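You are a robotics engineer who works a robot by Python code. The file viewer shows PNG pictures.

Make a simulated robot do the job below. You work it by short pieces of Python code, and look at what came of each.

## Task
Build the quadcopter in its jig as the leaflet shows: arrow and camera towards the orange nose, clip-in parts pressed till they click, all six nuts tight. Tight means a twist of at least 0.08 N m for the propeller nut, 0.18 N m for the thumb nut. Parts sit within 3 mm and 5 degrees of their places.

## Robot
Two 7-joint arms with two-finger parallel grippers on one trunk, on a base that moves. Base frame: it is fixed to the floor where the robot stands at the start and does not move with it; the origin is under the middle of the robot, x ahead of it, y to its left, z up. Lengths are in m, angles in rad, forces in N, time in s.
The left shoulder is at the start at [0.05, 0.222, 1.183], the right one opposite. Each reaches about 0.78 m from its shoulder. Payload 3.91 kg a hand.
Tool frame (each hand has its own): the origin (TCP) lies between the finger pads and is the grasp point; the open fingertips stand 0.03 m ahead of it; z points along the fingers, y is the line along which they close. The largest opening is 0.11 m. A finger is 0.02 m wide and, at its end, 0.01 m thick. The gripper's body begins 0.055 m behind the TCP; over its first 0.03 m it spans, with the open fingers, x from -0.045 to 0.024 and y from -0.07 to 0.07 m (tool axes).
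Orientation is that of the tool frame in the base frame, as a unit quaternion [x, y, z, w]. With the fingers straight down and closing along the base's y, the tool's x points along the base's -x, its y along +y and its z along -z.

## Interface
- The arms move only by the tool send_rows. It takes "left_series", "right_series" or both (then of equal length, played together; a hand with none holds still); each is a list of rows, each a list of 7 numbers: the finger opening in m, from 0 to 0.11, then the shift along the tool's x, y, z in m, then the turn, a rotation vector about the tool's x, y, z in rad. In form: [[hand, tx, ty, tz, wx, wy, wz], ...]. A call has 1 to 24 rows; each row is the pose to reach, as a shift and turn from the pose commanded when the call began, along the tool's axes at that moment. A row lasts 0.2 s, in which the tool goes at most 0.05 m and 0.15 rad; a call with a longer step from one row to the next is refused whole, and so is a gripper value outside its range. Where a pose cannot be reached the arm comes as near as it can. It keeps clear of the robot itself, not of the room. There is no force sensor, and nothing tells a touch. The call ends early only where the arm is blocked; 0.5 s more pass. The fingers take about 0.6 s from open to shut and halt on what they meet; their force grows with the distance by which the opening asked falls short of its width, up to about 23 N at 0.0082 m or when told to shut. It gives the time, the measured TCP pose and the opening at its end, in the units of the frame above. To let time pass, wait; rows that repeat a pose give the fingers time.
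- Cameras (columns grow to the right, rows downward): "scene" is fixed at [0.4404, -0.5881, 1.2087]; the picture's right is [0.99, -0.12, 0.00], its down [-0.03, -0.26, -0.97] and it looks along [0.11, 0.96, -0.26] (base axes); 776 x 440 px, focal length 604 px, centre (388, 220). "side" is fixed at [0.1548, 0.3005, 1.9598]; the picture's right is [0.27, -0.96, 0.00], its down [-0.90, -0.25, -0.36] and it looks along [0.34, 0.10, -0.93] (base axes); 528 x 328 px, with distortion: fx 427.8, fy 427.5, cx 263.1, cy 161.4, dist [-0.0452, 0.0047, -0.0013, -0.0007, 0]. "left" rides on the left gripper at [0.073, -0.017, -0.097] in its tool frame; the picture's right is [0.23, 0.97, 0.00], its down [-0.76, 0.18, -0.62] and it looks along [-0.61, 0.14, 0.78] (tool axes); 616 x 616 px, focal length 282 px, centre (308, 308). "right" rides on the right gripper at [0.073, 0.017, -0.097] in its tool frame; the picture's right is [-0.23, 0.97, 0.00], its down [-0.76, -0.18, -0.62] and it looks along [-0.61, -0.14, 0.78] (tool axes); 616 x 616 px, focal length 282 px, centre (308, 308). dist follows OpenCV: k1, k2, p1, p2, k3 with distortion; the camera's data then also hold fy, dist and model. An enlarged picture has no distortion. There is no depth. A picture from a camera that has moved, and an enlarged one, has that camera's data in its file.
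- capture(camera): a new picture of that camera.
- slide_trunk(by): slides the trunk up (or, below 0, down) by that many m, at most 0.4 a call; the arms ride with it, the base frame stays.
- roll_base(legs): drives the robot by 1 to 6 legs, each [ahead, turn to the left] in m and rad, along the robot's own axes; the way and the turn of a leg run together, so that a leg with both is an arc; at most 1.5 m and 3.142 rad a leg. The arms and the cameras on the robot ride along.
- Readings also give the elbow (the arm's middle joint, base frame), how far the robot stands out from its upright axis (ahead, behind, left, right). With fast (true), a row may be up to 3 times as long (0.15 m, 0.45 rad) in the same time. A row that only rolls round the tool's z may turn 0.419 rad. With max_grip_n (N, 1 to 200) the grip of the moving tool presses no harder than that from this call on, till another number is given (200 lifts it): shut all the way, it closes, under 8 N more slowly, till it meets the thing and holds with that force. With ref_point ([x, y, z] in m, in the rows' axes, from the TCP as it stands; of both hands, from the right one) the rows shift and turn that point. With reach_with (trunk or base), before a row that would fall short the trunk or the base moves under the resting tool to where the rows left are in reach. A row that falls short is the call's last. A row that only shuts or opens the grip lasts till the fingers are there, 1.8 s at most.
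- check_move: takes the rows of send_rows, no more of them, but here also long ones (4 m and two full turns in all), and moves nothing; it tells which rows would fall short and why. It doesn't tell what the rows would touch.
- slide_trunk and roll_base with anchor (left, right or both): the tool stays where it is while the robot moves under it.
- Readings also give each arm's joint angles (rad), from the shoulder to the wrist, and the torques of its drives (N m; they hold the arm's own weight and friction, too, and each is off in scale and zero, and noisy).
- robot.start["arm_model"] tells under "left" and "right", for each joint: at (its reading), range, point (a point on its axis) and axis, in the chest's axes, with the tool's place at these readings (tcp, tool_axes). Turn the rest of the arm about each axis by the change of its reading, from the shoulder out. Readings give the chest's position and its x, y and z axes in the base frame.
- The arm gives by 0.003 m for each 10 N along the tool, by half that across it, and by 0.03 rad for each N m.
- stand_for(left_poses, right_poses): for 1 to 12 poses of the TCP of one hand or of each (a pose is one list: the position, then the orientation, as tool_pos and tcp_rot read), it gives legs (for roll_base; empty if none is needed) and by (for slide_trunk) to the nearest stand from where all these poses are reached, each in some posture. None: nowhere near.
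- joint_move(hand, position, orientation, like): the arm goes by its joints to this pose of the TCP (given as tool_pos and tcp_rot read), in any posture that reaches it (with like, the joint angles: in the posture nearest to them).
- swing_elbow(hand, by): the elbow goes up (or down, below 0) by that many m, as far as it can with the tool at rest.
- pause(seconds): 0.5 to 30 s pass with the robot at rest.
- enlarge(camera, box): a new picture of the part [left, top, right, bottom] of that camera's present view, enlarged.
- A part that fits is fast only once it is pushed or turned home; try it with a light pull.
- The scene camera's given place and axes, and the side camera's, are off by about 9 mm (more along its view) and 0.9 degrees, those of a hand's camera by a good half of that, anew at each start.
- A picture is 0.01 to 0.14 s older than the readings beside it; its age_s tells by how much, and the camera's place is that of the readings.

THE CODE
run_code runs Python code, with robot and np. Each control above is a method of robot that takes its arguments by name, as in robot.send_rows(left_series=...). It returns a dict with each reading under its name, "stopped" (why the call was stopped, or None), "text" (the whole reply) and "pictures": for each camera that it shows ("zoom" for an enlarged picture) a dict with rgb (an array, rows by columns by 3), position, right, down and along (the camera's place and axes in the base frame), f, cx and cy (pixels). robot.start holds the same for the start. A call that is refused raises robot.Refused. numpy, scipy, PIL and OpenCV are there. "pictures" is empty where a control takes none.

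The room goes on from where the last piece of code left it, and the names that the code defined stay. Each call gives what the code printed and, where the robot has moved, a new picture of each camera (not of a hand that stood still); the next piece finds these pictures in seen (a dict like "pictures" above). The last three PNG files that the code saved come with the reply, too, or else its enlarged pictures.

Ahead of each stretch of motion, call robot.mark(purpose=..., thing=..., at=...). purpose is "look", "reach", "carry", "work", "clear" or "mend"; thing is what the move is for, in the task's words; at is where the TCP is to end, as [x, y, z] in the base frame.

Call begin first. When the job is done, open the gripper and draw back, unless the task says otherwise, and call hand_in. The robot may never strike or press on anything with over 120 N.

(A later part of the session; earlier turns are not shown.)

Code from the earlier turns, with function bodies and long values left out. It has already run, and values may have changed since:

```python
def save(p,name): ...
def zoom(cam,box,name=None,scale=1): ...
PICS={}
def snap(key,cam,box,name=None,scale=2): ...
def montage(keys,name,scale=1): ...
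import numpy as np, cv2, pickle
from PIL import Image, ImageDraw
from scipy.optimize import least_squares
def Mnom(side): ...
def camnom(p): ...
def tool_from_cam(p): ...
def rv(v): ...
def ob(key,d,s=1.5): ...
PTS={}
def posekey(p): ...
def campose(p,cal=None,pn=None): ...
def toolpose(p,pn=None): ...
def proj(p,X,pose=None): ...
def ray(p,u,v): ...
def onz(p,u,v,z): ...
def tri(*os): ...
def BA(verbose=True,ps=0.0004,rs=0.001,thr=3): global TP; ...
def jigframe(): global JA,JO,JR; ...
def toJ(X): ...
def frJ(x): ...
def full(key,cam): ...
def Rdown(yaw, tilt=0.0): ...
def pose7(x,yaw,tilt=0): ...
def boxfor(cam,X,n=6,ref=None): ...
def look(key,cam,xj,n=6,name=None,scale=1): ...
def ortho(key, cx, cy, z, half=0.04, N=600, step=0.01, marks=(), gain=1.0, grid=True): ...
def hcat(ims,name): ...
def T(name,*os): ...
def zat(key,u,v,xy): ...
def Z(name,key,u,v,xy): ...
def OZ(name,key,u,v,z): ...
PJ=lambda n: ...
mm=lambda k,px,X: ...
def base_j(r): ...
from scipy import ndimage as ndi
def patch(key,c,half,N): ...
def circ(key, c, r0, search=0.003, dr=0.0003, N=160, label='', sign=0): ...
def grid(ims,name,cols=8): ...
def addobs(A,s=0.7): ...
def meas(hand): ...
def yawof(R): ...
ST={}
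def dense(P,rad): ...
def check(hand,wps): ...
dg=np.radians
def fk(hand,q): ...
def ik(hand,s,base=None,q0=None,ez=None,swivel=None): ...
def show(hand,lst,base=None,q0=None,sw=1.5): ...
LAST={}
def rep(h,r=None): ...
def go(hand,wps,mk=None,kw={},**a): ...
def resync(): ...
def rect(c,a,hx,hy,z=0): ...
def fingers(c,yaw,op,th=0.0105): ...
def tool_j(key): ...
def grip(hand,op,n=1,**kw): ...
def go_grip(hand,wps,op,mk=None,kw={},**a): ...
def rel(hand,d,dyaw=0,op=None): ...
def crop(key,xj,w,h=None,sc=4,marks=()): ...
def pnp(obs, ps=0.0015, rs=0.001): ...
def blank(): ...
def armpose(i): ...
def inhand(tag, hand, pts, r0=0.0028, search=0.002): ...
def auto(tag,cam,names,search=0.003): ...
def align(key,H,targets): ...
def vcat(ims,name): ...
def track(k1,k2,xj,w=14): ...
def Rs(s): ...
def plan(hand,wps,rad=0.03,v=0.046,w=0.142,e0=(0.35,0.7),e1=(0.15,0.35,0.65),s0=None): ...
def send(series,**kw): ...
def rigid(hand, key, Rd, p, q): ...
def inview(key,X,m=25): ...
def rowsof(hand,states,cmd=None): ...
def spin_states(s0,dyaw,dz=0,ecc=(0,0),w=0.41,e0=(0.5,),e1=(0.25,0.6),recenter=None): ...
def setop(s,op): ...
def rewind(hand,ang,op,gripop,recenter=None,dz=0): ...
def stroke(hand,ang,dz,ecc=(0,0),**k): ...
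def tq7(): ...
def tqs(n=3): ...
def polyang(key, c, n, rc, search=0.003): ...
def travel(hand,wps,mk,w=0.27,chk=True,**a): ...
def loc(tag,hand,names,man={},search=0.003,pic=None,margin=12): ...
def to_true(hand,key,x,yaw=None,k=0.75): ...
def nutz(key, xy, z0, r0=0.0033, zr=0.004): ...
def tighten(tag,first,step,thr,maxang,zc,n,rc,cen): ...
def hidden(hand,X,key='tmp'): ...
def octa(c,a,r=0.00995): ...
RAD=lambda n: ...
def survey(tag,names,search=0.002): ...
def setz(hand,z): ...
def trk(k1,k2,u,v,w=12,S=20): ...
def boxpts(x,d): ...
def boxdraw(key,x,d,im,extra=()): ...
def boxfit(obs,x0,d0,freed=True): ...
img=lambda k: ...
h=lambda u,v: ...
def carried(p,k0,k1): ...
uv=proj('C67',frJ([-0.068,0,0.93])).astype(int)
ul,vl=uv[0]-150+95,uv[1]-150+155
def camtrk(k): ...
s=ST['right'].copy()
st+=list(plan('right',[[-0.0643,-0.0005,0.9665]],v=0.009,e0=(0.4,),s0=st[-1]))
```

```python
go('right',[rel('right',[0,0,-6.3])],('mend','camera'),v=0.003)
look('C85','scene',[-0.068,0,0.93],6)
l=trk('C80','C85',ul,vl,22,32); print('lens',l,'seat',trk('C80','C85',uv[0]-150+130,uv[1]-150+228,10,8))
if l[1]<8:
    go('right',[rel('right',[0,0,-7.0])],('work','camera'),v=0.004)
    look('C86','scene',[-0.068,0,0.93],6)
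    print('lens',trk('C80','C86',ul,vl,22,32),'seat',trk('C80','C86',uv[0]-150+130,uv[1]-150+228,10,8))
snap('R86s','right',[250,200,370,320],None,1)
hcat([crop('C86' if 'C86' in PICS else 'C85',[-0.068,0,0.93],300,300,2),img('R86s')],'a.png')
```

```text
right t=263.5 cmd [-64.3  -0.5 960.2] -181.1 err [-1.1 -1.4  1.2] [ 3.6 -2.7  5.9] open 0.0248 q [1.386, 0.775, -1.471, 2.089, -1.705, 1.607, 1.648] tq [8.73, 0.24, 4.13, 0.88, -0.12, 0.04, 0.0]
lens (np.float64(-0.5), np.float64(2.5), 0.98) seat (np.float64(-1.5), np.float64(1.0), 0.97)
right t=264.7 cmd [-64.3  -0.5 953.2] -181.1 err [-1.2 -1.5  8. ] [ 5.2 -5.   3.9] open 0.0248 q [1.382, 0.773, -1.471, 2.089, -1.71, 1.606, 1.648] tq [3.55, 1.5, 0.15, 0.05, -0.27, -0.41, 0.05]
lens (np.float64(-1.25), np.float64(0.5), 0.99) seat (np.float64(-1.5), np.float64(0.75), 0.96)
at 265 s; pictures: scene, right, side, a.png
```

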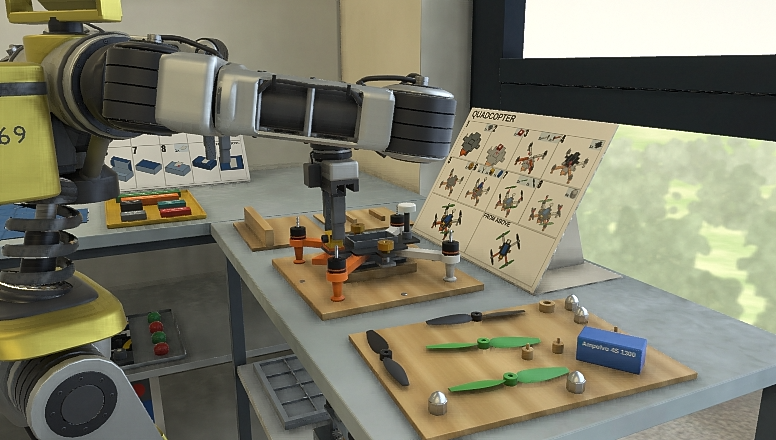

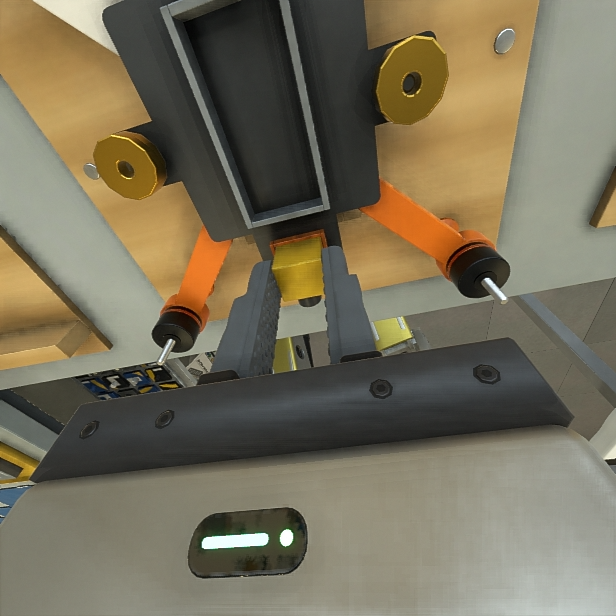

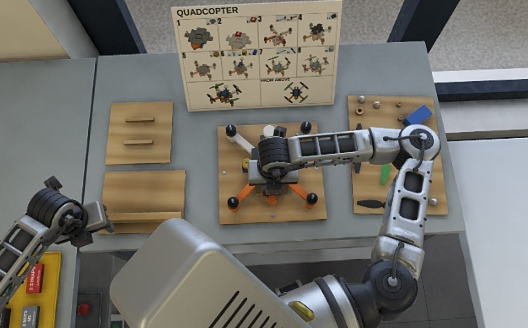

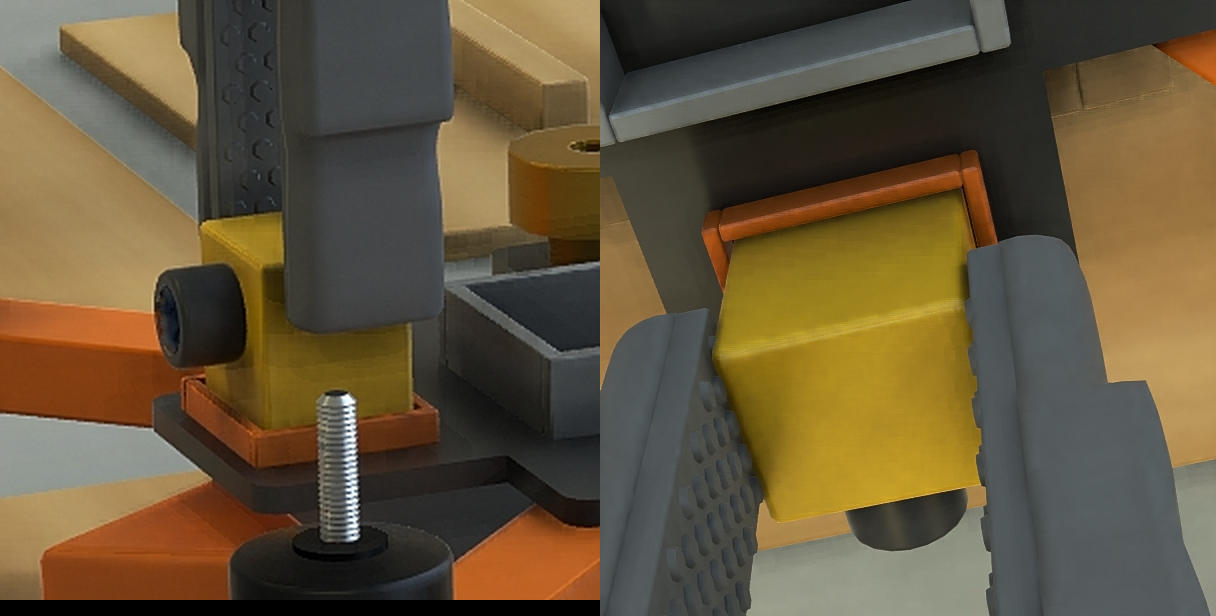

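```python
look('C87','scene',[0.129,-0.422,0.875],6)
c=crop('C87',[0.129,-0.422,0.875],480,330,2)
x0=[0.129,-0.422,0.858,dg(-57)]; d0=[0.072,0.034,0.031]
hcat([boxdraw('C87c',x0,d0,c)],'a.png')
boxdraw('R62b',x0,d0,img('R62b')).save('b.png')
```

```text
at 265 s; pictures: a.png, b.png
```

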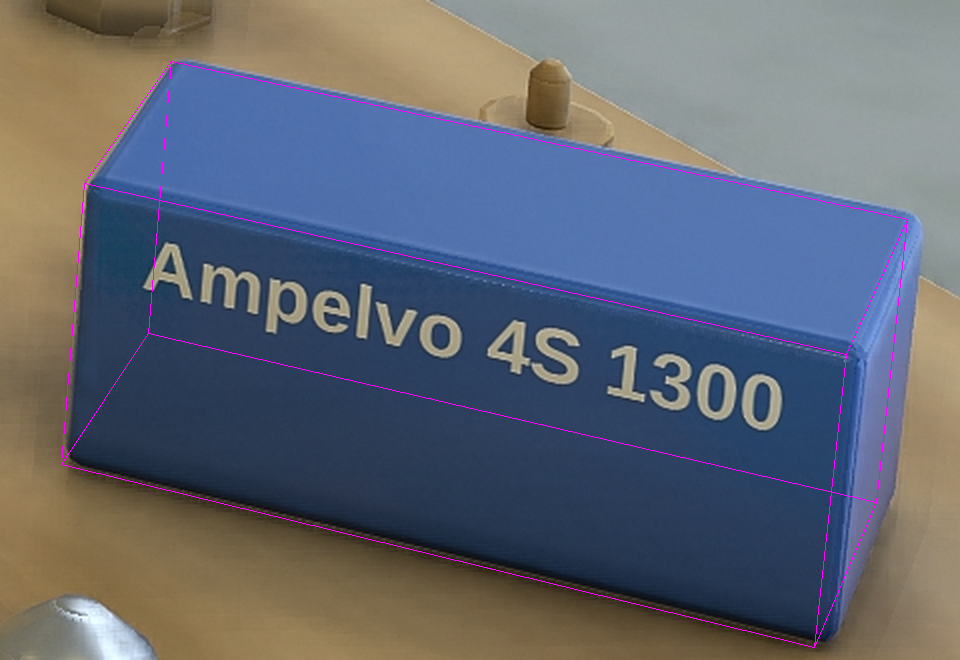

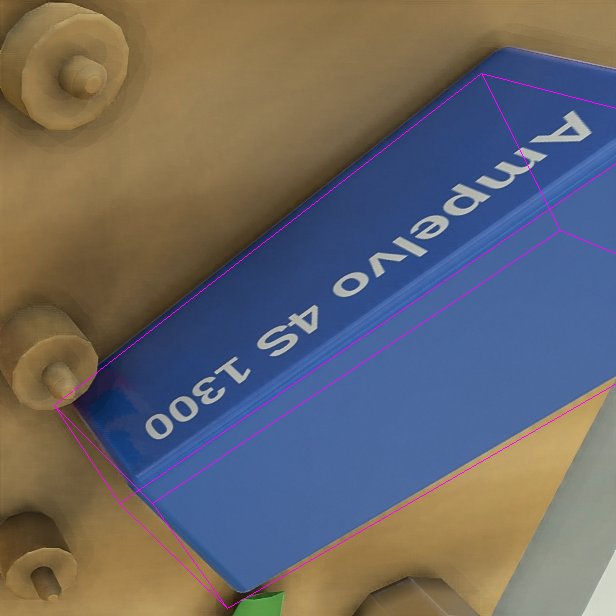

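```python
s=ST['right'].copy(); s[2]=0.9585
robot.mark(purpose='clear',thing='camera',at=[round(float(v),4) for v in frJ(s[:3])])
send({'right':[np.r_[s[:2],0.9565,s[3:]],s,setop(s,0.040)]})
wps=[[s[0],s[1],1.0,None,0.044],[0.0,-0.14,1.0,dg(-200),0.054],[0.1295,-0.4225,0.985,dg(-236.7),0.054],[0.1295,-0.4225,0.9065,dg(-236.7),0.054]]
travel('right',wps,('reach','battery'),rad=[0.02,0.06,0.045,0.03])
look('C88','scene',[0.129,-0.422,0.88],6)
look('C88b','scene',[-0.068,0,0.93],6)
print('lens',trk('C80','C88b',ul,vl,22,12),'seat',trk('C80','C88b',uv[0]-150+130,uv[1]-150+228,10,8))
snap('R88s','right',[190,150,410,370],None,1)
t,y,w=tool_j('R88s'); print(t*1000,np.degrees(y))
hcat([crop('C88',[0.129,-0.422,0.88],560,400,1),ortho('R88s',0.129,-0.422,0.889,0.05,600,0.01,[rect(t,y,0.036,0.017)]+fingers(t,y,0.054),gain=1.3)],'a.png')
```

```text
right t=265.8 cmd [-64.3  -0.5 958.5] -181.1 err [-1.9 -2.9  0.2] [ 7.2 -5.3  3.9] open 0.0403 q [1.377, 0.778, -1.475, 2.094, -1.717, 1.6, 1.648] tq [10.36, 1.17, 5.45, 1.41, -0.03, 0.0, 0.07]
right t=269.2 cmd [ 129.5 -422.5  906.5] -236.7 err [0.9 0.3 0.2] [ 1.9 -4.   1.3] open 0.0541 q [1.171, 1.257, -1.332, 0.96, -1.585, 1.379, 1.004] tq [7.67, 5.41, 4.13, 0.89, 0.14, -0.08, -0.01]
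lens (np.float64(-1.0), np.float64(1.0), 0.98) seat (np.float64(-1.25), np.float64(1.0), 0.97)
[ 130.91777499 -423.21978963  904.45463247] 123.41507155472185
at 269 s; pictures: scene, right, side, a.png
```

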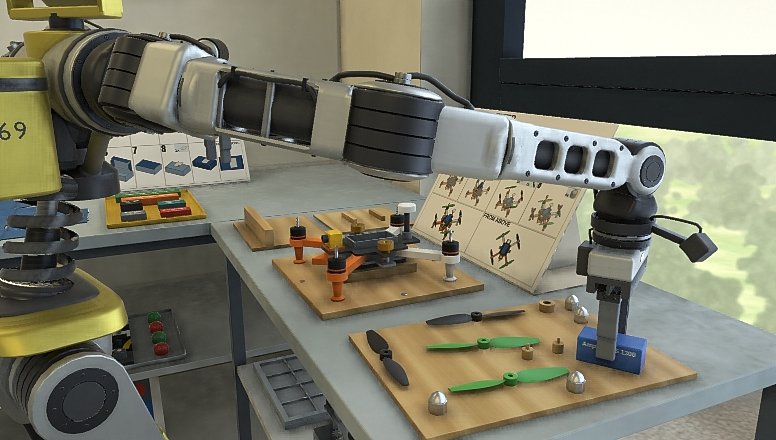

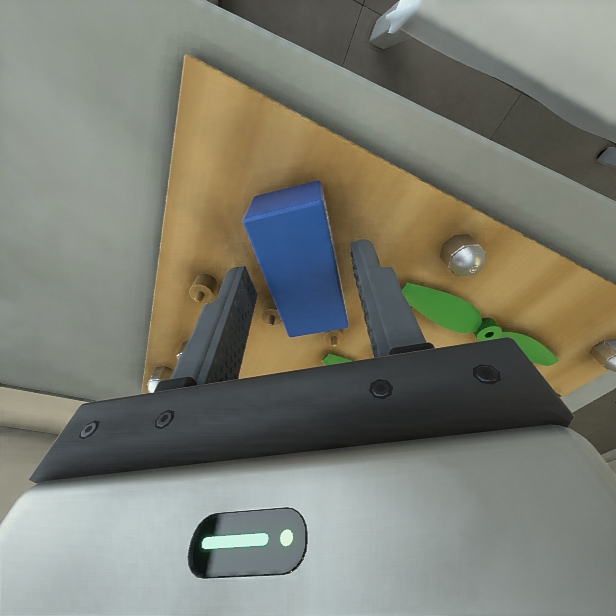

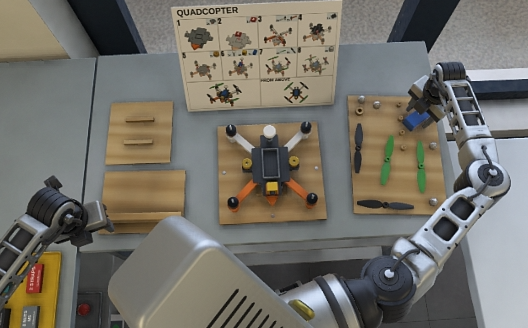

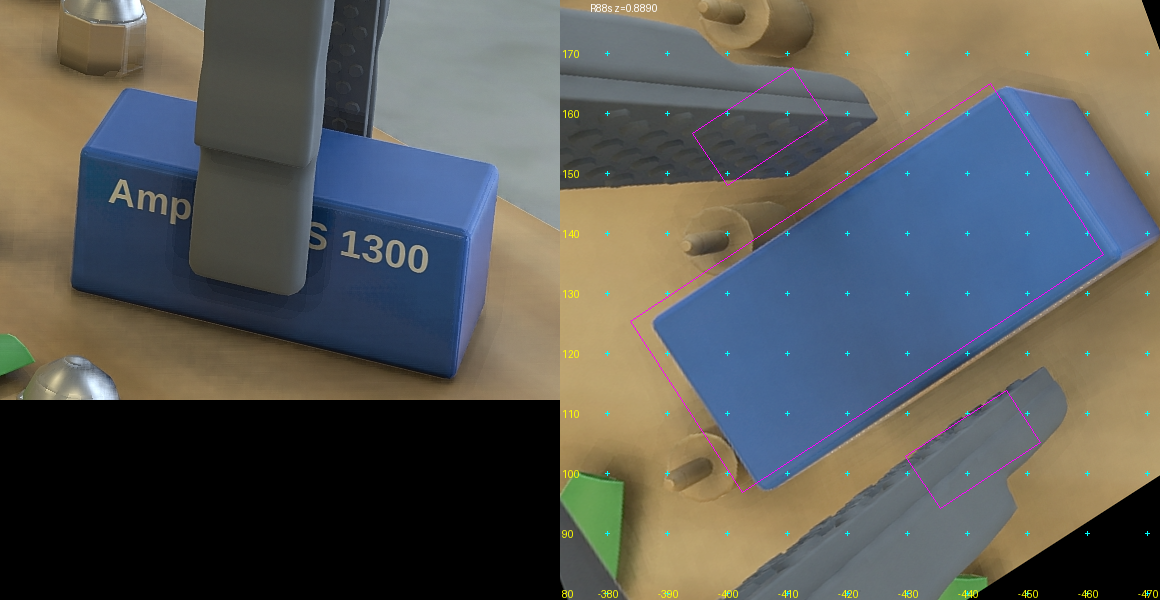

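```python
PTS['tnL']=frJ([0,0.06,0.9298]); PTS['tnR']=frJ([0,-0.06,0.9298])
ims=survey('S18',['tnL','tnR'])
look('S18bb','side',[0.0,0,0.92],5)
a=PJ('tnL');b=PJ('tnR'); FC=(a+b)/2; FY=np.arctan2(-(a-b)[0],(a-b)[1]); print(FC*1000,np.degrees(FY))
I2=ortho('S18bb',0,0,0.9237,0.05,800,0.01,[rect(FC,FY,0.03725,0.0185),rect(FC,FY,0.04,0.0215)],gain=1.6)
hcat([I2]+ims,'a.png')
```

```text
tnL [  0.19  59.79 929.8 ] r 3.31
tnR [ -0.76 -60.2  929.8 ] r 3.3
[ -0.28476336  -0.20496879 929.8       ] -0.44927868505765767
at 269 s; pictures: a.png
```

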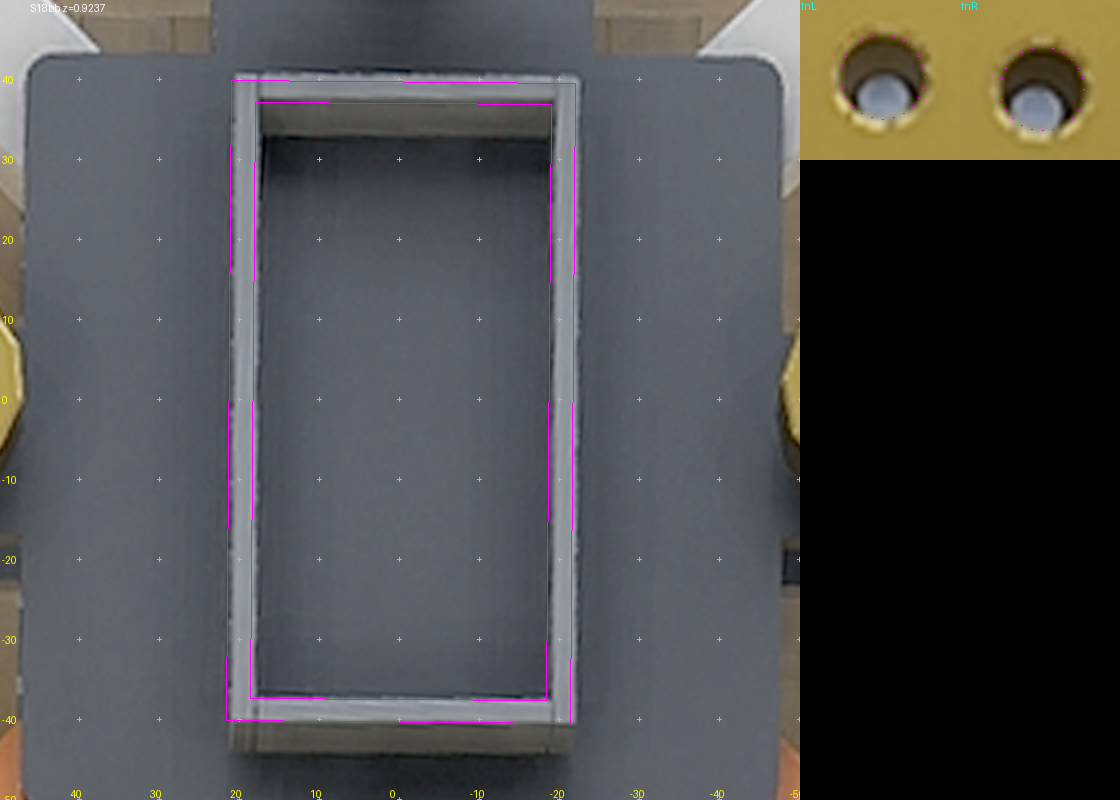

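```python
s=np.array(rel('right',[-0.8,-1.5,0.5],0,0.042)); robot.mark(purpose='reach',thing='battery',at=[round(float(v),4) for v in frJ(s[:3])])
send({'right':[s,setop(s,0.0)]})
assert 0.03<LAST['r']['right_opening']<0.0365
s=ST['right']
wps=[[s[0],s[1],0.985,None,None],[0.01,-0.14,1.015,dg(-190),None],[0.0012,0.0003,1.012,dg(-180.4),None],[0.0012,0.0003,0.9745,dg(-180.4),None]]
travel('right',wps,('carry','battery'),rad=[0.04,0.06,0.02,0.03])
look('C89','scene',[0,0,0.935],6)
A=loc('R89','right',['scF','scL','scR','tnL','tnR'],pic='b.png')
snap('R89s','right',[220,170,380,330],None,1)
hcat([crop('C89',[0,0,0.935],400,300,2),img('R89s')],'a.png')
```

```text
right t=270.1 cmd [ 128.7 -424.   907. ] -236.7 err [0.6 0.  0.2] [ 1.9 -4.   1.3] open 0.0352 q [1.171, 1.262, -1.33, 0.962, -1.585, 1.381, 1.002] tq [8.54, 4.94, 4.74, 0.28, 0.03, -0.04, 0.04]
right t=273.5 cmd [  1.2   0.3 974.5] -180.4 err [-1.4 -2.6  0.7] [ 2.6 -8.6  1.6] open 0.0352 q [1.417, 0.754, -1.435, 1.861, -1.677, 1.628, 1.429] tq [11.14, -0.07, 5.87, 1.05, -0.02, -0.02, 0.04]
['scL', 'scR', 'tnL', 'tnR'] pnp [-2.61  0.23  0.96 -0.3  -2.17  1.67] res [1.5 4.  1.5 1.5]
tool [ -2.35  -1.25 975.68] minus cmd [-3.55 -1.55  1.18] dyaw -0.04 tilt [ 1.9 -9.4]
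at 274 s; pictures: scene, right, side, b.png, a.png
```

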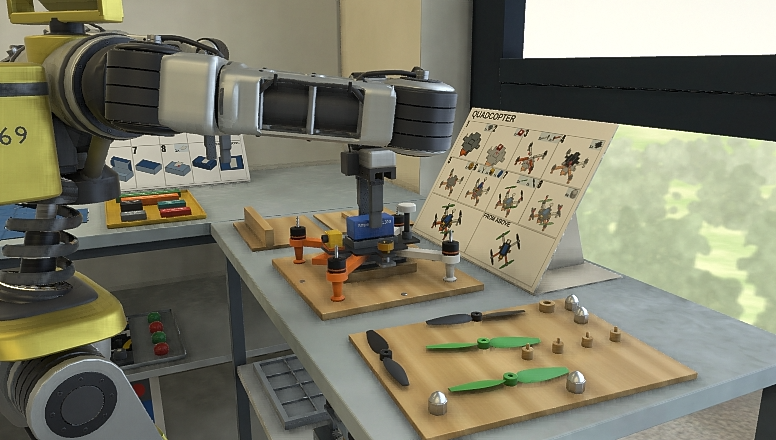

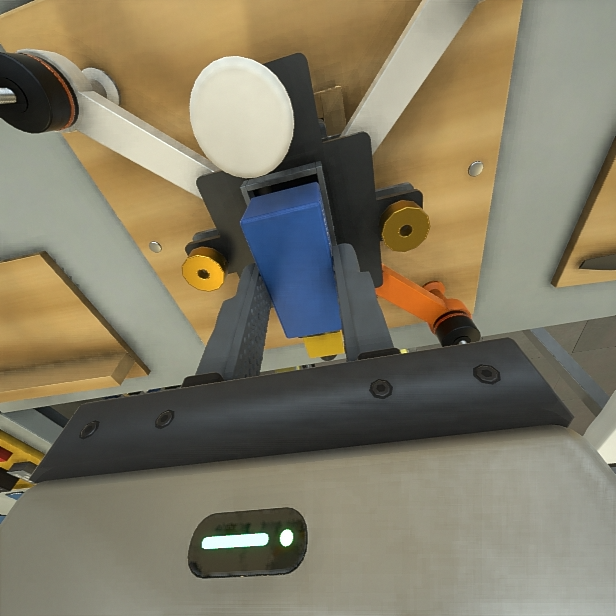

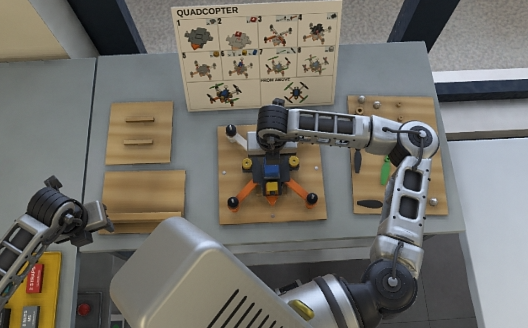

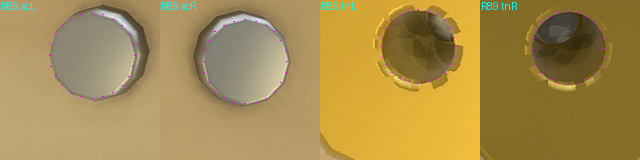

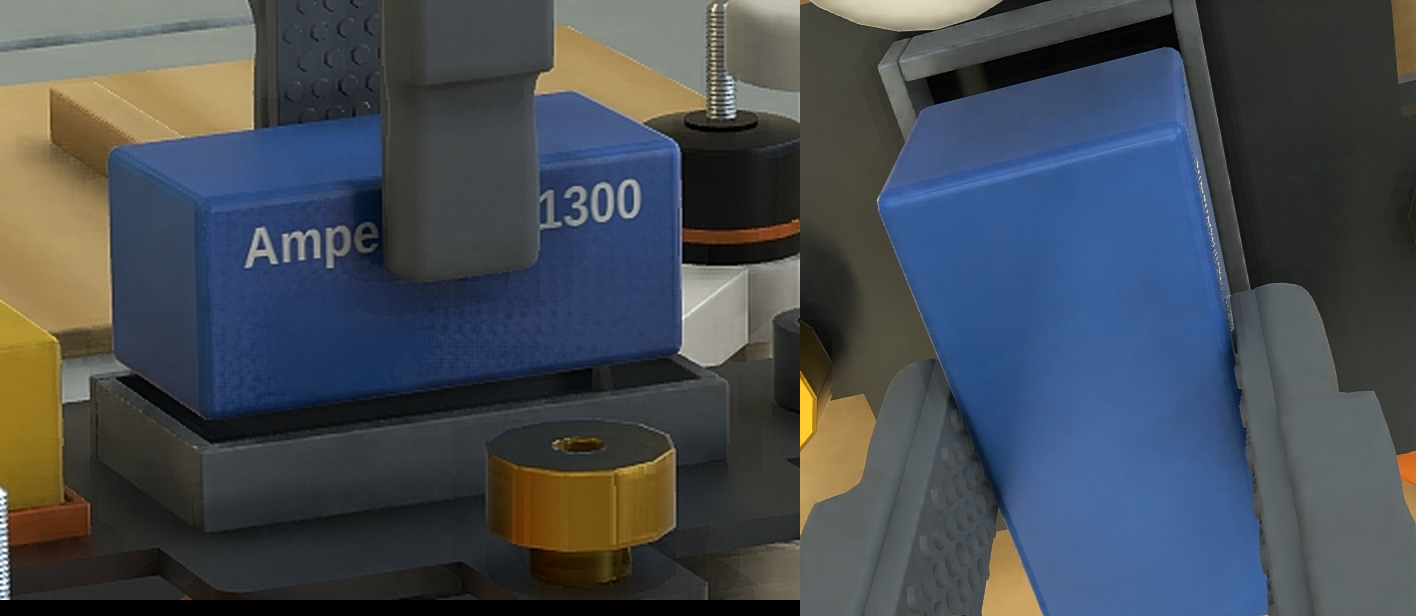

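```python
def ray(key,u,v):
    a=toJ(onz(key,u,v,0.9)); b=toJ(onz(key,u,v,0.8)); d=(b-a)/np.linalg.norm(b-a); return a,d
def edgepts(key,P0,P1,feat,n=10,S=9,lo=0.15,hi=0.85):
    p=PICS[key]; f=feat(np.asarray(p['rgb']).astype(float)); a=proj(key,frJ(P0))/p['scale']; b=proj(key,frJ(P1))/p['scale']; t=(b-a)/np.linalg.norm(b-a); nr=np.array([-t[1],t[0]]); out=[]
    for s in np.linspace(lo,hi,n):
        c=a+(b-a)*s; g=np.arange(-S,S+.01,.25); prof=np.mean([ndi.map_coordinates(f,((c+k*t)[None]+g[:,None]*nr-.5).T[::-1],order=1) for k in(-2,-1,0,1,2)],0)
        d=np.abs(ndi.gaussian_filter1d(prof,3,order=1)); out.append((c+g[d.argmax()]*nr)*p['scale'])
    return np.array(out)
blue=lambda I:(I[...,2]-I[...,0])/(I.sum(-1)+40)
def rboxfit(E,x0,d0,r0=0.0015,feat=blue,S=9):
    P=np.r_[x0,0,0,d0,r0] if len(x0)==4 else np.array(x0)
    for it,S_ in enumerate((S,4)):
        f=boxpts(P[:6],P[6:9]); O=[]
        for k,c0,c1,lo,hi in E:
            for uv_ in edgepts(k,f(*c0),f(*c1),feat,S=S_ if it==0 else 6,lo=lo,hi=hi): O.append((k,c0,c1,uv_,ray(k,*uv_)))
        def res(p):
            r=p[9]; q_=p[:6].copy(); q_[2]+=r; g=boxpts(q_,p[6:9]-2*r); cen=g(0,0,0.5); out=[]
            for k,c0,c1,uv_,(a,d) in O:
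                A_,B_=g(*c0),g(*c1); n=np.cross(B_-A_,d); n/=np.linalg.norm(n); n*=np.sign(n@(A_-cen)); out.append(((a-A_)@n-r)/0.0001)
            return np.r_[out,(p[6:9]-d0)/0.001,p[4:6]/0.01,(p[9]-r0)/0.0005]
        o=least_squares(res,P,x_scale=1e-3,loss='soft_l1'); P=o.x
    print('box',(P[:3]*1000).round(2),'yaw',np.degrees(P[3]).round(2),'tilt',np.degrees(P[4:6]).round(2),'dims',(P[6:]*1000).round(2),'res',np.median(np.abs(res(P)[:len(O)]).reshape(len(E),-1),1).round(1)); return P,O
def Ebat(ks,kh): return [(ks,(-1,1,0),(-1,1,1),.2,.8),(ks,(1,-1,0),(1,-1,1),.2,.8),(ks,(-1,1,1),(1,1,1),.05,.28),(ks,(-1,1,1),(1,1,1),.85,.95),(ks,(1,1,1),(1,-1,1),.2,.8),(ks,(-1,-1,0),(1,-1,0),.1,.9),(ks,(-1,1,0),(-1,-1,0),.2,.8),
   (kh,(1,1,0),(1,-1,0),.15,.85),(kh,(1,1,0),(1,1,1),.2,.8),(kh,(1,1,1),(-1,1,1),.05,.7),(kh,(1,-1,0),(-1,-1,0),.05,.3)]
c=crop('C89',[0,0,0.935],400,300,2)
pb,O=rboxfit(Ebat('C89c','R89s'),[-0.001,-0.001,0.9275,dg(-0.4)],np.array([0.074,0.036,0.031]),S=12)
obs=[('C89c',(-1,1,1),(89,376)),('C89c',(-1,-1,1),(201,447)),('C89c',(1,-1,1),(729,378)),('C89c',(-1,-1,0),(204,533)),('C89c',(1,-1,0),(728,458)),('R89s',(1,1,1),(77,66))]
qb=boxfit(obs,[0,0,0.9117,0],np.array([0.081,0.043,0.012]))
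OZ('inL','R89s',104,82,0.9237);OZ('inR','R89s',373,14,0.9237);OZ('inR2','R89s',433,290,0.9237);OZ('outR2','R89s',449,288,0.9237)
I1=boxdraw('C89c',qb[:6],qb[6:],boxdraw('C89c',pb[:6],pb[6:9],c)); I2=boxdraw('R89s',qb[:6],qb[6:],boxdraw('R89s',pb[:6],pb[6:9],img('R89s')))
for k,_,_,uv_,_ in O: ImageDraw.Draw(I1 if k=='C89c' else I2).ellipse([uv_[0]-1.5,uv_[1]-1.5,uv_[0]+.5,uv_[1]+.5],fill=(255,255,0))
hcat([I1,I2],'a.png')
```

```text
Traceback (most recent call last):
  File "code141", line 2, in ray
    a=toJ(onz(key,u,v,0.9)); b=toJ(onz(key,u,v,0.8)); d=(b-a)/np.linalg.norm(b-a); return a,d
          ~~~^^^^^^^^^^^^^
  File "code9", line 63, in onz
    t,d=ray(p,u,v); return t+d*(z-t[2])/d[2]
        ~~~^^^^^^^
  File "code141", line 2, in ray
    a=toJ(onz(key,u,v,0.9)); b=toJ(onz(key,u,v,0.8)); d=(b-a)/np.linalg.norm(b-a); return a,d
          ~~~^^^^^^^^^^^^^
  File "code9", line 63, in onz
    t,d=ray(p,u,v); return t+d*(z-t[2])/d[2]
        ~~~^^^^^^^
RecursionError: maximum recursion depth exceeded
at 274 s; pictures: none, as the robot has not moved
```

```python
def ray(p,u,v):
    if isinstance(p,str): p=PICS[p]
    R,t=campose(p); d=R@np.array([(u/p['scale']-p['cx'])/p['f'],(v/p['scale']-p['cy'])/p['f'],1]); return t,d/np.linalg.norm(d)
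def rayj(key,u,v):
    t,d=ray(key,u,v); return toJ(t),JR.T@d
def rboxfit(E,x0,d0,r0=0.0015,feat=blue,S=9):
    P=np.r_[x0,0,0,d0,r0] if len(x0)==4 else np.array(x0)
    for it,S_ in enumerate((S,4)):
        f=boxpts(P[:6],P[6:9]); O=[]
        for k,c0,c1,lo,hi in E:
            for uv_ in edgepts(k,f(*c0),f(*c1),feat,S=S_ if it==0 else 6,lo=lo,hi=hi): O.append((k,c0,c1,uv_,rayj(k,*uv_)))
        def res(p):
            r=p[9]; q_=p[:6].copy(); q_[2]+=r; g=boxpts(q_,p[6:9]-2*r); cen=g(0,0,0.5); out=[]
            for k,c0,c1,uv_,(a,d) in O:
                A_,B_=g(*c0),g(*c1); n=np.cross(B_-A_,d); n/=np.linalg.norm(n); n*=np.sign(n@(A_-cen)); out.append(((a-A_)@n-r)/0.0001)
            return np.r_[out,(p[6:9]-d0)/0.001,p[4:6]/0.01,(p[9]-r0)/0.0005]
        o=least_squares(res,P,x_scale=1e-3,loss='soft_l1'); P=o.x
    print('box',(P[:3]*1000).round(2),'yaw',np.degrees(P[3]).round(2),'tilt',np.degrees(P[4:6]).round(2),'dims',(P[6:]*1000).round(2),'res',np.median(np.abs(res(P)[:len(O)]).reshape(len(E),-1),1).round(1)); return P,O
c=crop('C89',[0,0,0.935],400,300,2)
pb,O=rboxfit(Ebat('C89c','R89s'),[-0.001,-0.001,0.9275,dg(-0.4)],np.array([0.074,0.036,0.031]),S=12)
obs=[('C89c',(-1,1,1),(89,376)),('C89c',(-1,-1,1),(201,447)),('C89c',(1,-1,1),(729,378)),('C89c',(-1,-1,0),(204,533)),('C89c',(1,-1,0),(728,458)),('R89s',(1,1,1),(77,66))]
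qb=boxfit(obs,[0,0,0.9117,0],np.array([0.081,0.043,0.012]))
OZ('inL','R89s',104,82,0.9237);OZ('inR','R89s',373,14,0.9237);OZ('inR2','R89s',433,290,0.9237);OZ('outR2','R89s',449,288,0.9237)
I1=boxdraw('C89c',qb[:6],qb[6:],boxdraw('C89c',pb[:6],pb[6:9],c)); I2=boxdraw('R89s',qb[:6],qb[6:],boxdraw('R89s',pb[:6],pb[6:9],img('R89s')))
for k,_,_,uv_,_ in O: ImageDraw.Draw(I1 if k=='C89c' else I2).ellipse([uv_[0]-1.5,uv_[1]-1.5,uv_[0]+.5,uv_[1]+.5],fill=(255,255,0))
hcat([I1,I2],'a.png')
```

```text
box [ -1.16  -1.21 927.07] yaw -0.27 tilt [ 0.26 -0.45] dims [73.42 35.83 31.33  1.7 ] res [0.5 1.7 0.4 1.6 0.5 0.6 0.9 0.2 0.3 0.4 4.4]
box [  0.38  -1.05 911.98] yaw -0.06 tilt [-0.55  0.04] dims [80.77 42.74 12.  ] res [0.3 0.7 0.3 0.9 0.2 0.3 0.3 0.3 0.5 0.3 0.  0. ]
inL [ 38.   17.7 923.7]
inR [ 37.6 -19.4 923.7]
inR2 [ -2.5 -19.7 923.7]
outR2 [ -2.8 -22.1 923.7]
at 274 s; pictures: a.png
```

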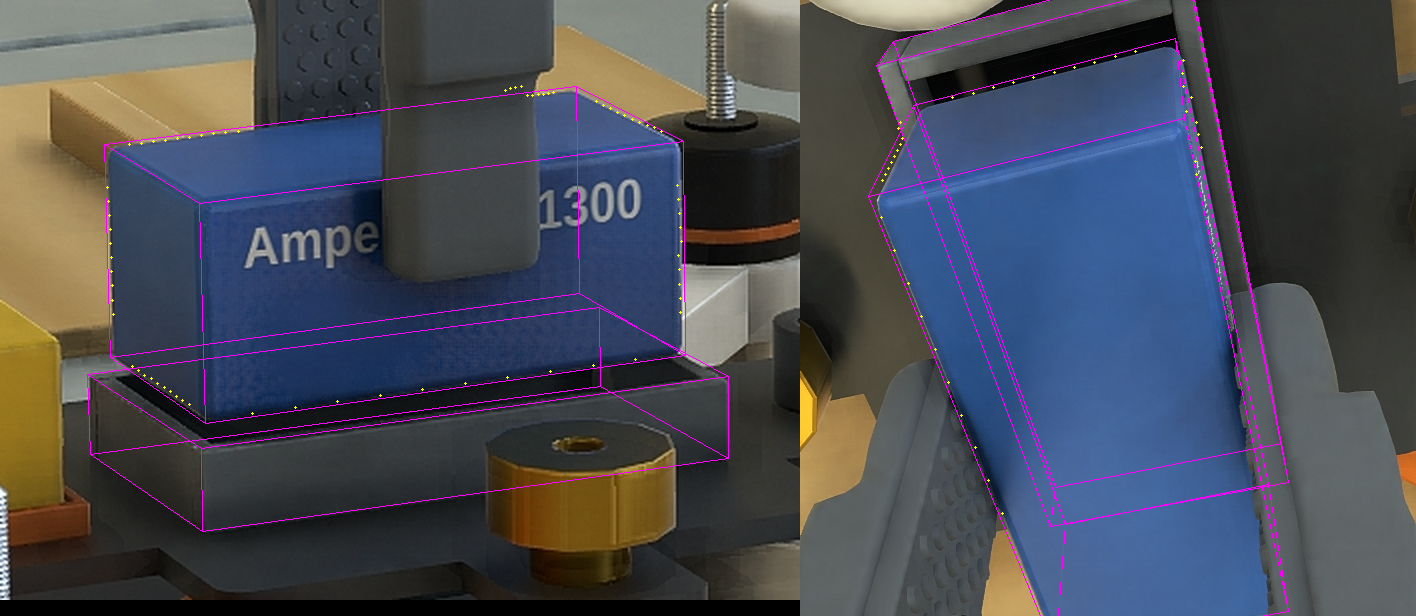

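```python
go('right',[rel('right',[1.0,0.25,-2.2])],('carry','battery'),v=0.003)
look('C90','scene',[0,0,0.935],6)
A=loc('R90','right',['scF','scL','scR','tnL','tnR'])
snap('R90s','right',[220,170,380,330],None,1)
c=crop('C90',[0,0,0.935],400,300,2)
p1=carried(pb,'R89s','R90s'); print((p1[:3]*1000).round(2))
def Ebat(ks,kh): return [(ks,(-1,1,0),(-1,1,1),.2,.8),(ks,(1,-1,0),(1,-1,1),.2,.8),(ks,(-1,1,1),(1,1,1),.05,.28),(ks,(1,1,1),(1,-1,1),.2,.8),(ks,(-1,-1,0),(1,-1,0),.1,.9),(ks,(-1,1,0),(-1,-1,0),.2,.8),
   (kh,(1,1,0),(1,-1,0),.15,.85),(kh,(1,1,0),(1,1,1),.2,.8),(kh,(1,1,1),(-1,1,1),.05,.7),(kh,(1,-1,0),(-1,-1,0),.05,.2)]
pb2,O=rboxfit(Ebat('C90c','R90s'),p1,np.array([0.074,0.036,0.0315]),S=7)
hcat([c,img('R90s')],'a.png')
```

```text
right t=274.5 cmd [  2.2   0.5 972.3] -180.4 err [-1.9 -1.6  0.4] [ 2.6 -8.6  1.6] open 0.0352 q [1.412, 0.747, -1.436, 1.852, -1.682, 1.625, 1.426] tq [11.16, 1.07, 5.73, 1.16, -0.06, -0.01, -0.02]
['scL', 'scR', 'tnL', 'tnR'] pnp [-1.16  1.59  0.44  0.48 -2.24  0.18] res [2.6 3.  1.1 2.4]
tool [ -0.3    0.4  973.03] minus cmd [-2.5  -0.15  0.73] dyaw 0.04 tilt [ 0.8 -8.3]
[  0.83   0.39 924.42]
box [  0.76   0.01 924.56] yaw -0.18 tilt [-0.25 -0.32] dims [73.43 36.12 31.15  1.31] res [0.4 4.1 0.1 1.8 0.4 0.2 0.2 3.  0.6 0.2]
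at 275 s; pictures: scene, side, a.png
```

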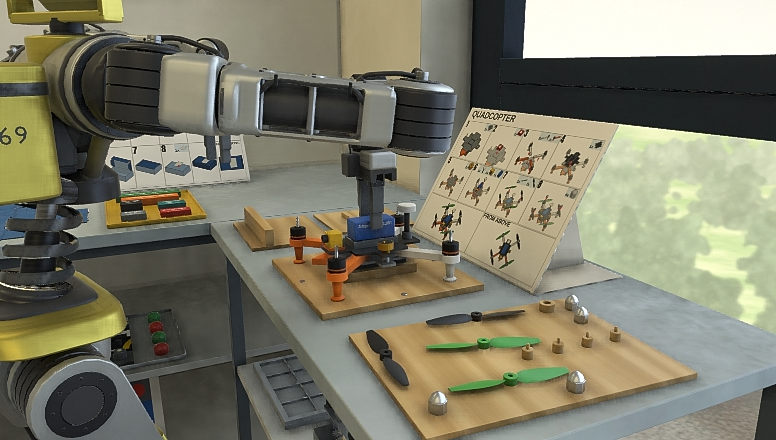

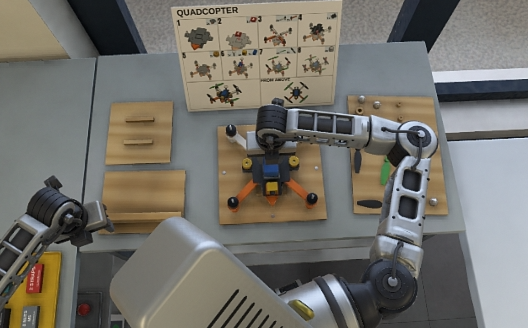

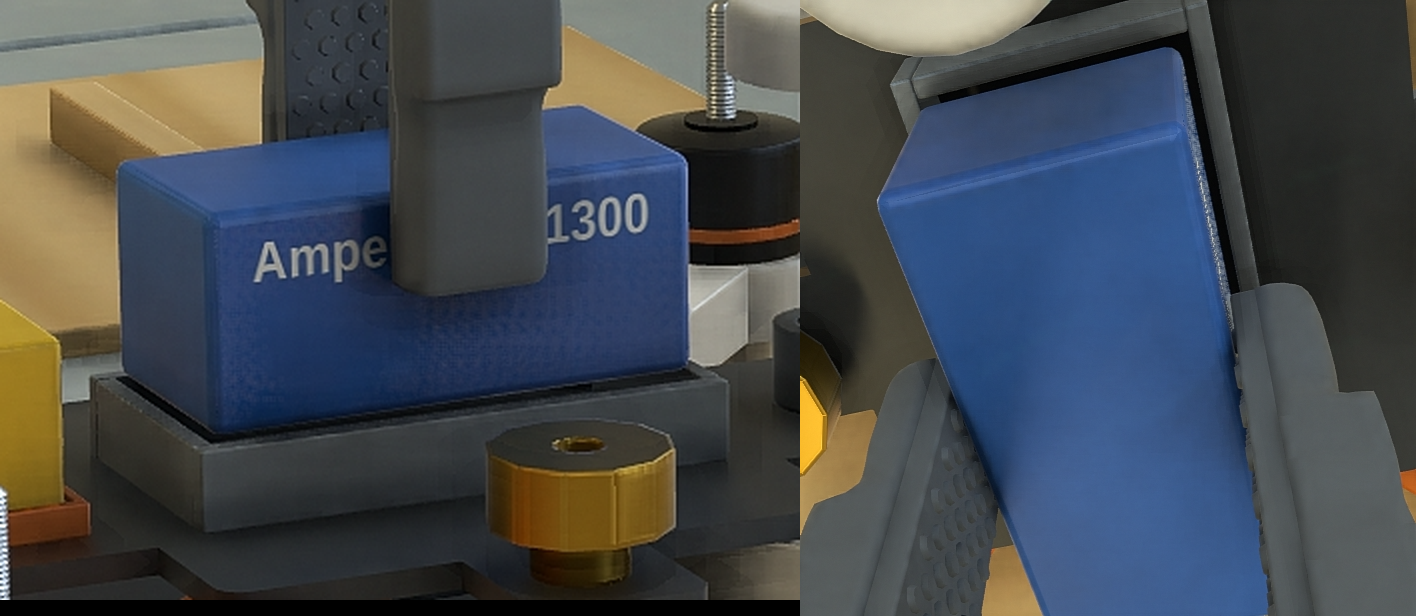

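```python
go('right',[rel('right',[-0.3,-0.8,-0.3]),rel('right',[-0.3,-0.8,-5.0])],('carry','battery'),v=0.0025,rad=0.0003)
look('C91','scene',[0,0,0.935],6)
A=loc('R91','right',['scF','scL','scR','tnL','tnR'])
snap('R91s','right',[220,170,380,330],None,1)
c=crop('C91',[0,0,0.935],400,300,2)
p1=carried(pb,'R89s','R91s'); print((p1[:3]*1000).round(2))
hcat([c,img('R91s')],'a.png')
```

```text
right t=275.8 cmd [  1.9  -0.3 967.3] -180.4 err [-0.6 -1.1  0.1] [ 2.6 -8.6  1.6] open 0.0352 q [1.403, 0.749, -1.442, 1.85, -1.691, 1.616, 1.422] tq [11.76, 0.66, 6.05, 0.45, -0.19, -0.02, 0.03]
['scL', 'scR', 'tnL', 'tnR'] pnp [-1.04  1.19  0.65  0.12 -2.38  0.51] res [2.2 3.1 1.2 2. ]
tool [  0.07  -0.73 968.42] minus cmd [-1.83 -0.48  1.12] dyaw 0.01 tilt [ 1.1 -8.6]
[  1.21  -0.72 919.81]
at 276 s; pictures: scene, right, side, a.png
```

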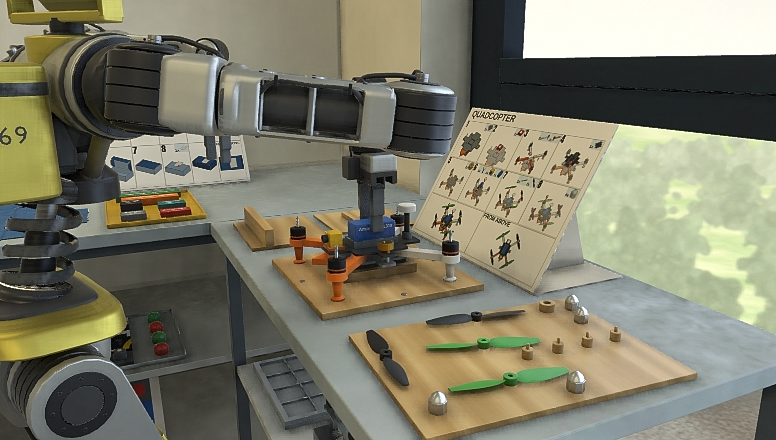

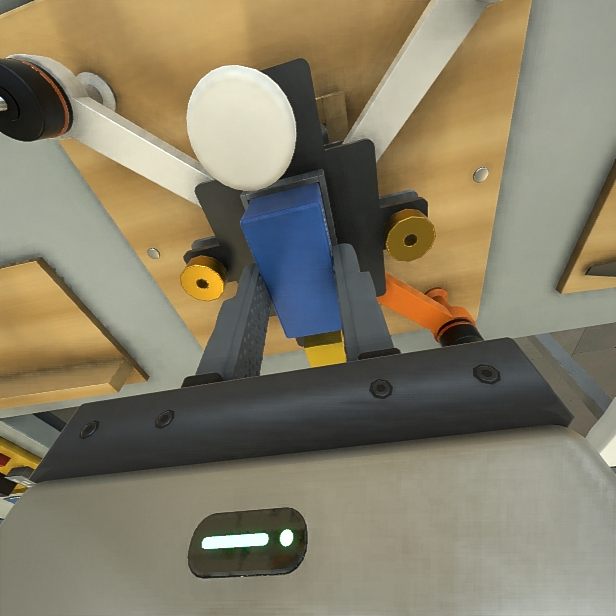

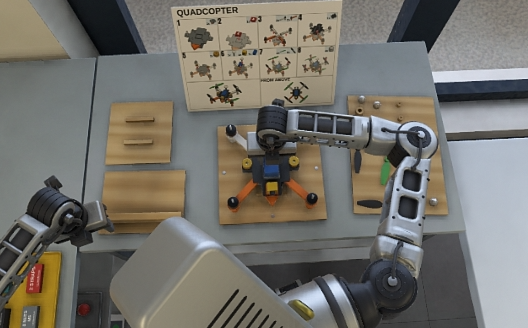

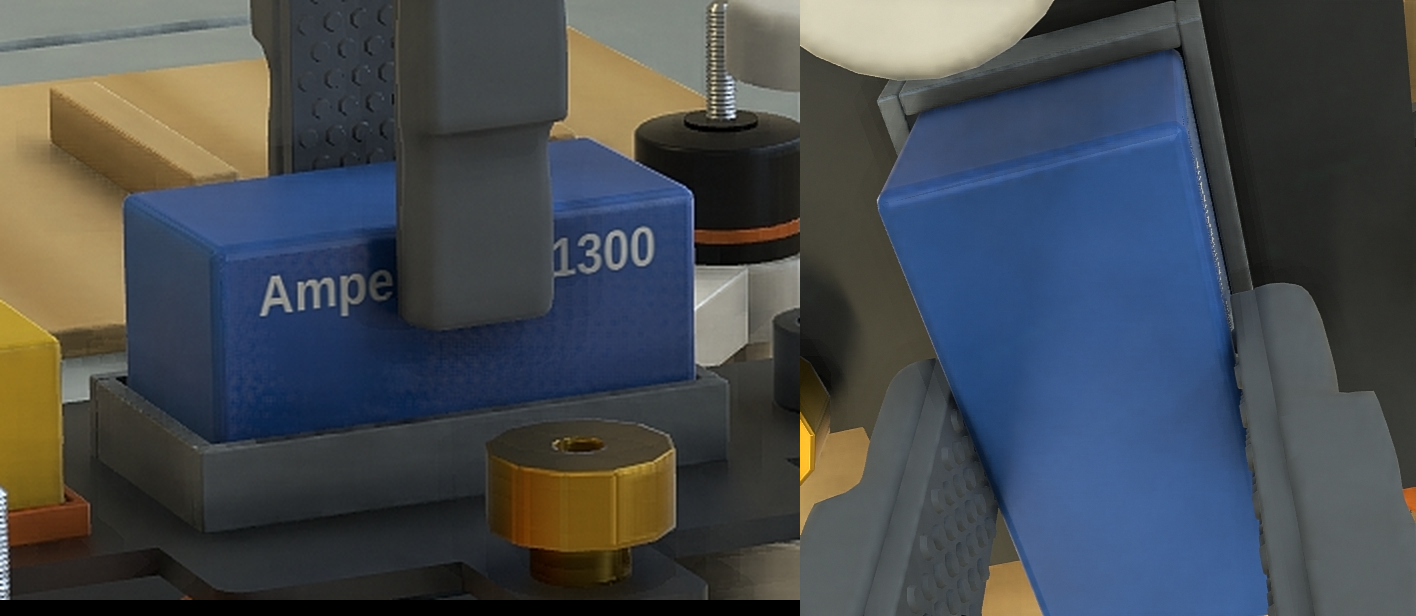

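```python
go('right',[[0.0014,-0.0003,0.9588]],('carry','battery'),v=0.004)
look('C92','scene',[0,0,0.935],6)
ub=proj('C92',frJ([0,0,0.935])).astype(int)-np.array([200,150])
def battrk(k0,k): print(k,'text',trk(k0,k,ub[0]+160,ub[1]+172,22,22),'text2',trk(k0,k,ub[0]+300,ub[1]+152,18,22),'bay',trk(k0,k,ub[0]+103,ub[1]+255,12,8),'nut',trk(k0,k,ub[0]+290,ub[1]+226,14,8))
go('right',[[0.0014,-0.0003,0.9505]],('work','battery'),v=0.004)
look('C93','scene',[0,0,0.935],6); battrk('C92','C93')
A=loc('R93','right',['scF','scL','scR','tnL','tnR'])
snap('R93s','right',[220,170,380,330],None,1)
p1=carried(pb,'R89s','R93s'); print((p1[:3]*1000).round(2))
hcat([crop('C93',[0,0,0.935],400,300,2),img('R93s')],'a.png')
```

```text
right t=276.9 cmd [  1.4  -0.3 958.8] -180.4 err [-0.7 -0.4  3.4] [ 2.6 -8.6  1.6] open 0.0352 q [1.391, 0.749, -1.447, 1.848, -1.705, 1.604, 1.422] tq [9.46, 0.29, 4.84, 1.71, 0.06, -0.28, -0.02]
right t=278.1 cmd [  1.4  -0.3 950.5] -180.4 err [-1.7 -1.4 11. ] [ 4.6 -8.9 -0.4] open 0.0352 q [1.386, 0.749, -1.447, 1.845, -1.709, 1.6, 1.419] tq [4.07, -0.57, 0.54, 0.14, -0.39, -0.87, 0.04]
C93 text (np.float64(-1.0), np.float64(-3.75), 0.99) text2 (np.float64(-1.0), np.float64(-4.5), 0.98) bay (np.float64(0.0), np.float64(0.0), 0.98) nut (np.float64(0.0), np.float64(0.0), 0.99)
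['scL', 'scR', 'tnL', 'tnR'] pnp [-0.43  0.42  1.28  1.44 -1.76  0.13] res [2.1 3.3 0.9 2.3]
tool [ -0.33  -0.68 960.79] minus cmd [-1.73 -0.38 10.29] dyaw -0.07 tilt [  4.1 -11.2]
[  0.94  -0.52 912.18]
at 278 s; pictures: scene, right, side, a.png
```

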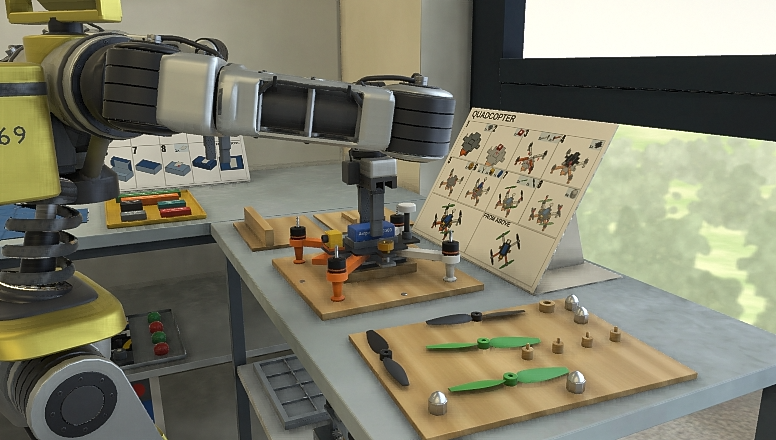

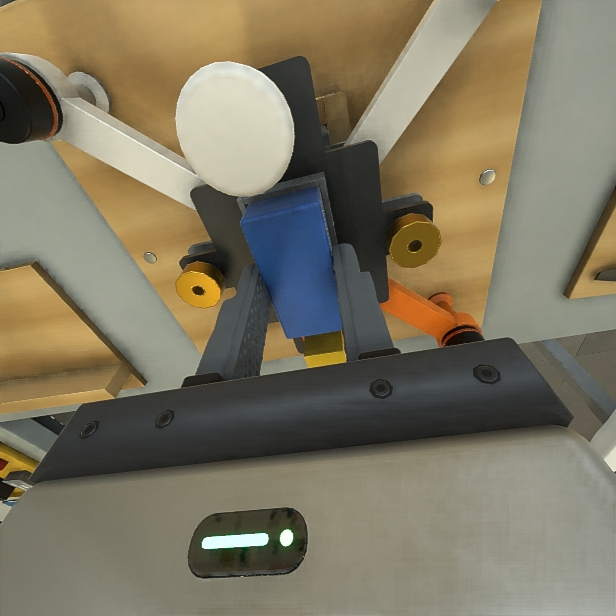

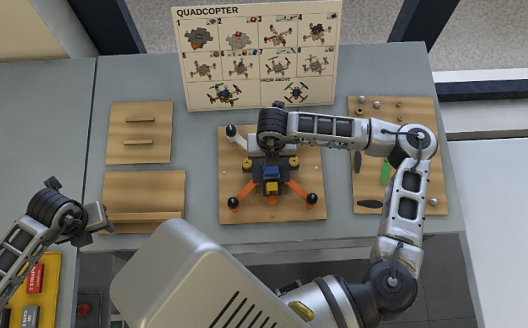

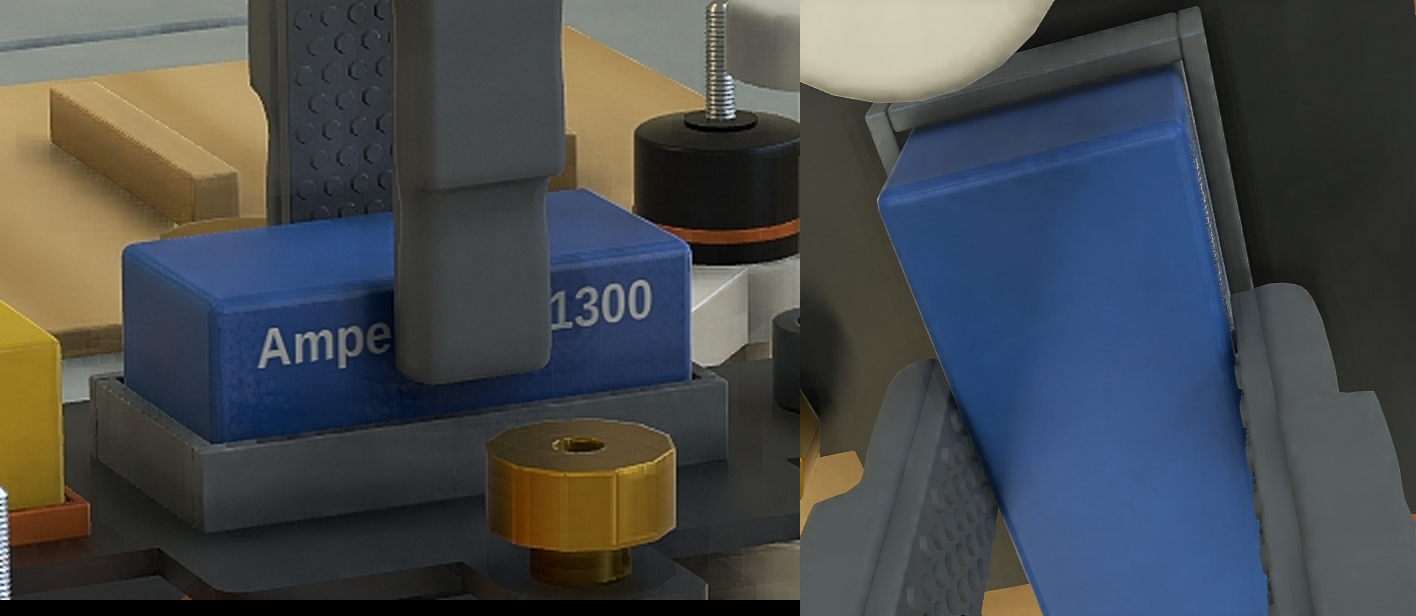

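```python
go('right',[setz('right',0.9633)],('work','battery'),v=0.005,e1=(0.1,0.2,0.4,0.7))
look('C94','scene',[0,0,0.935],6); battrk('C93','C94')
hcat([crop(k,[0,0,0.935],400,300,1) for k in('C92','C93','C94')],'a.png')
```

```text
right t=279.6 cmd [  1.4  -0.3 963.3] -180.4 err [-1.7 -1.2 -1.6] [ 0.6 -8.2  1.6] open 0.0352 q [1.389, 0.75, -1.445, 1.852, -1.707, 1.604, 1.424] tq [14.05, 0.39, 7.81, 0.98, 0.27, 0.22, -0.04]
C94 text (np.float64(-0.25), np.float64(0.75), 0.98) text2 (np.float64(-0.5), np.float64(0.75), 0.97) bay (np.float64(0.0), np.float64(0.5), 0.96) nut (np.float64(0.0), np.float64(1.0), 0.97)
at 280 s; pictures: scene, side, a.png
```

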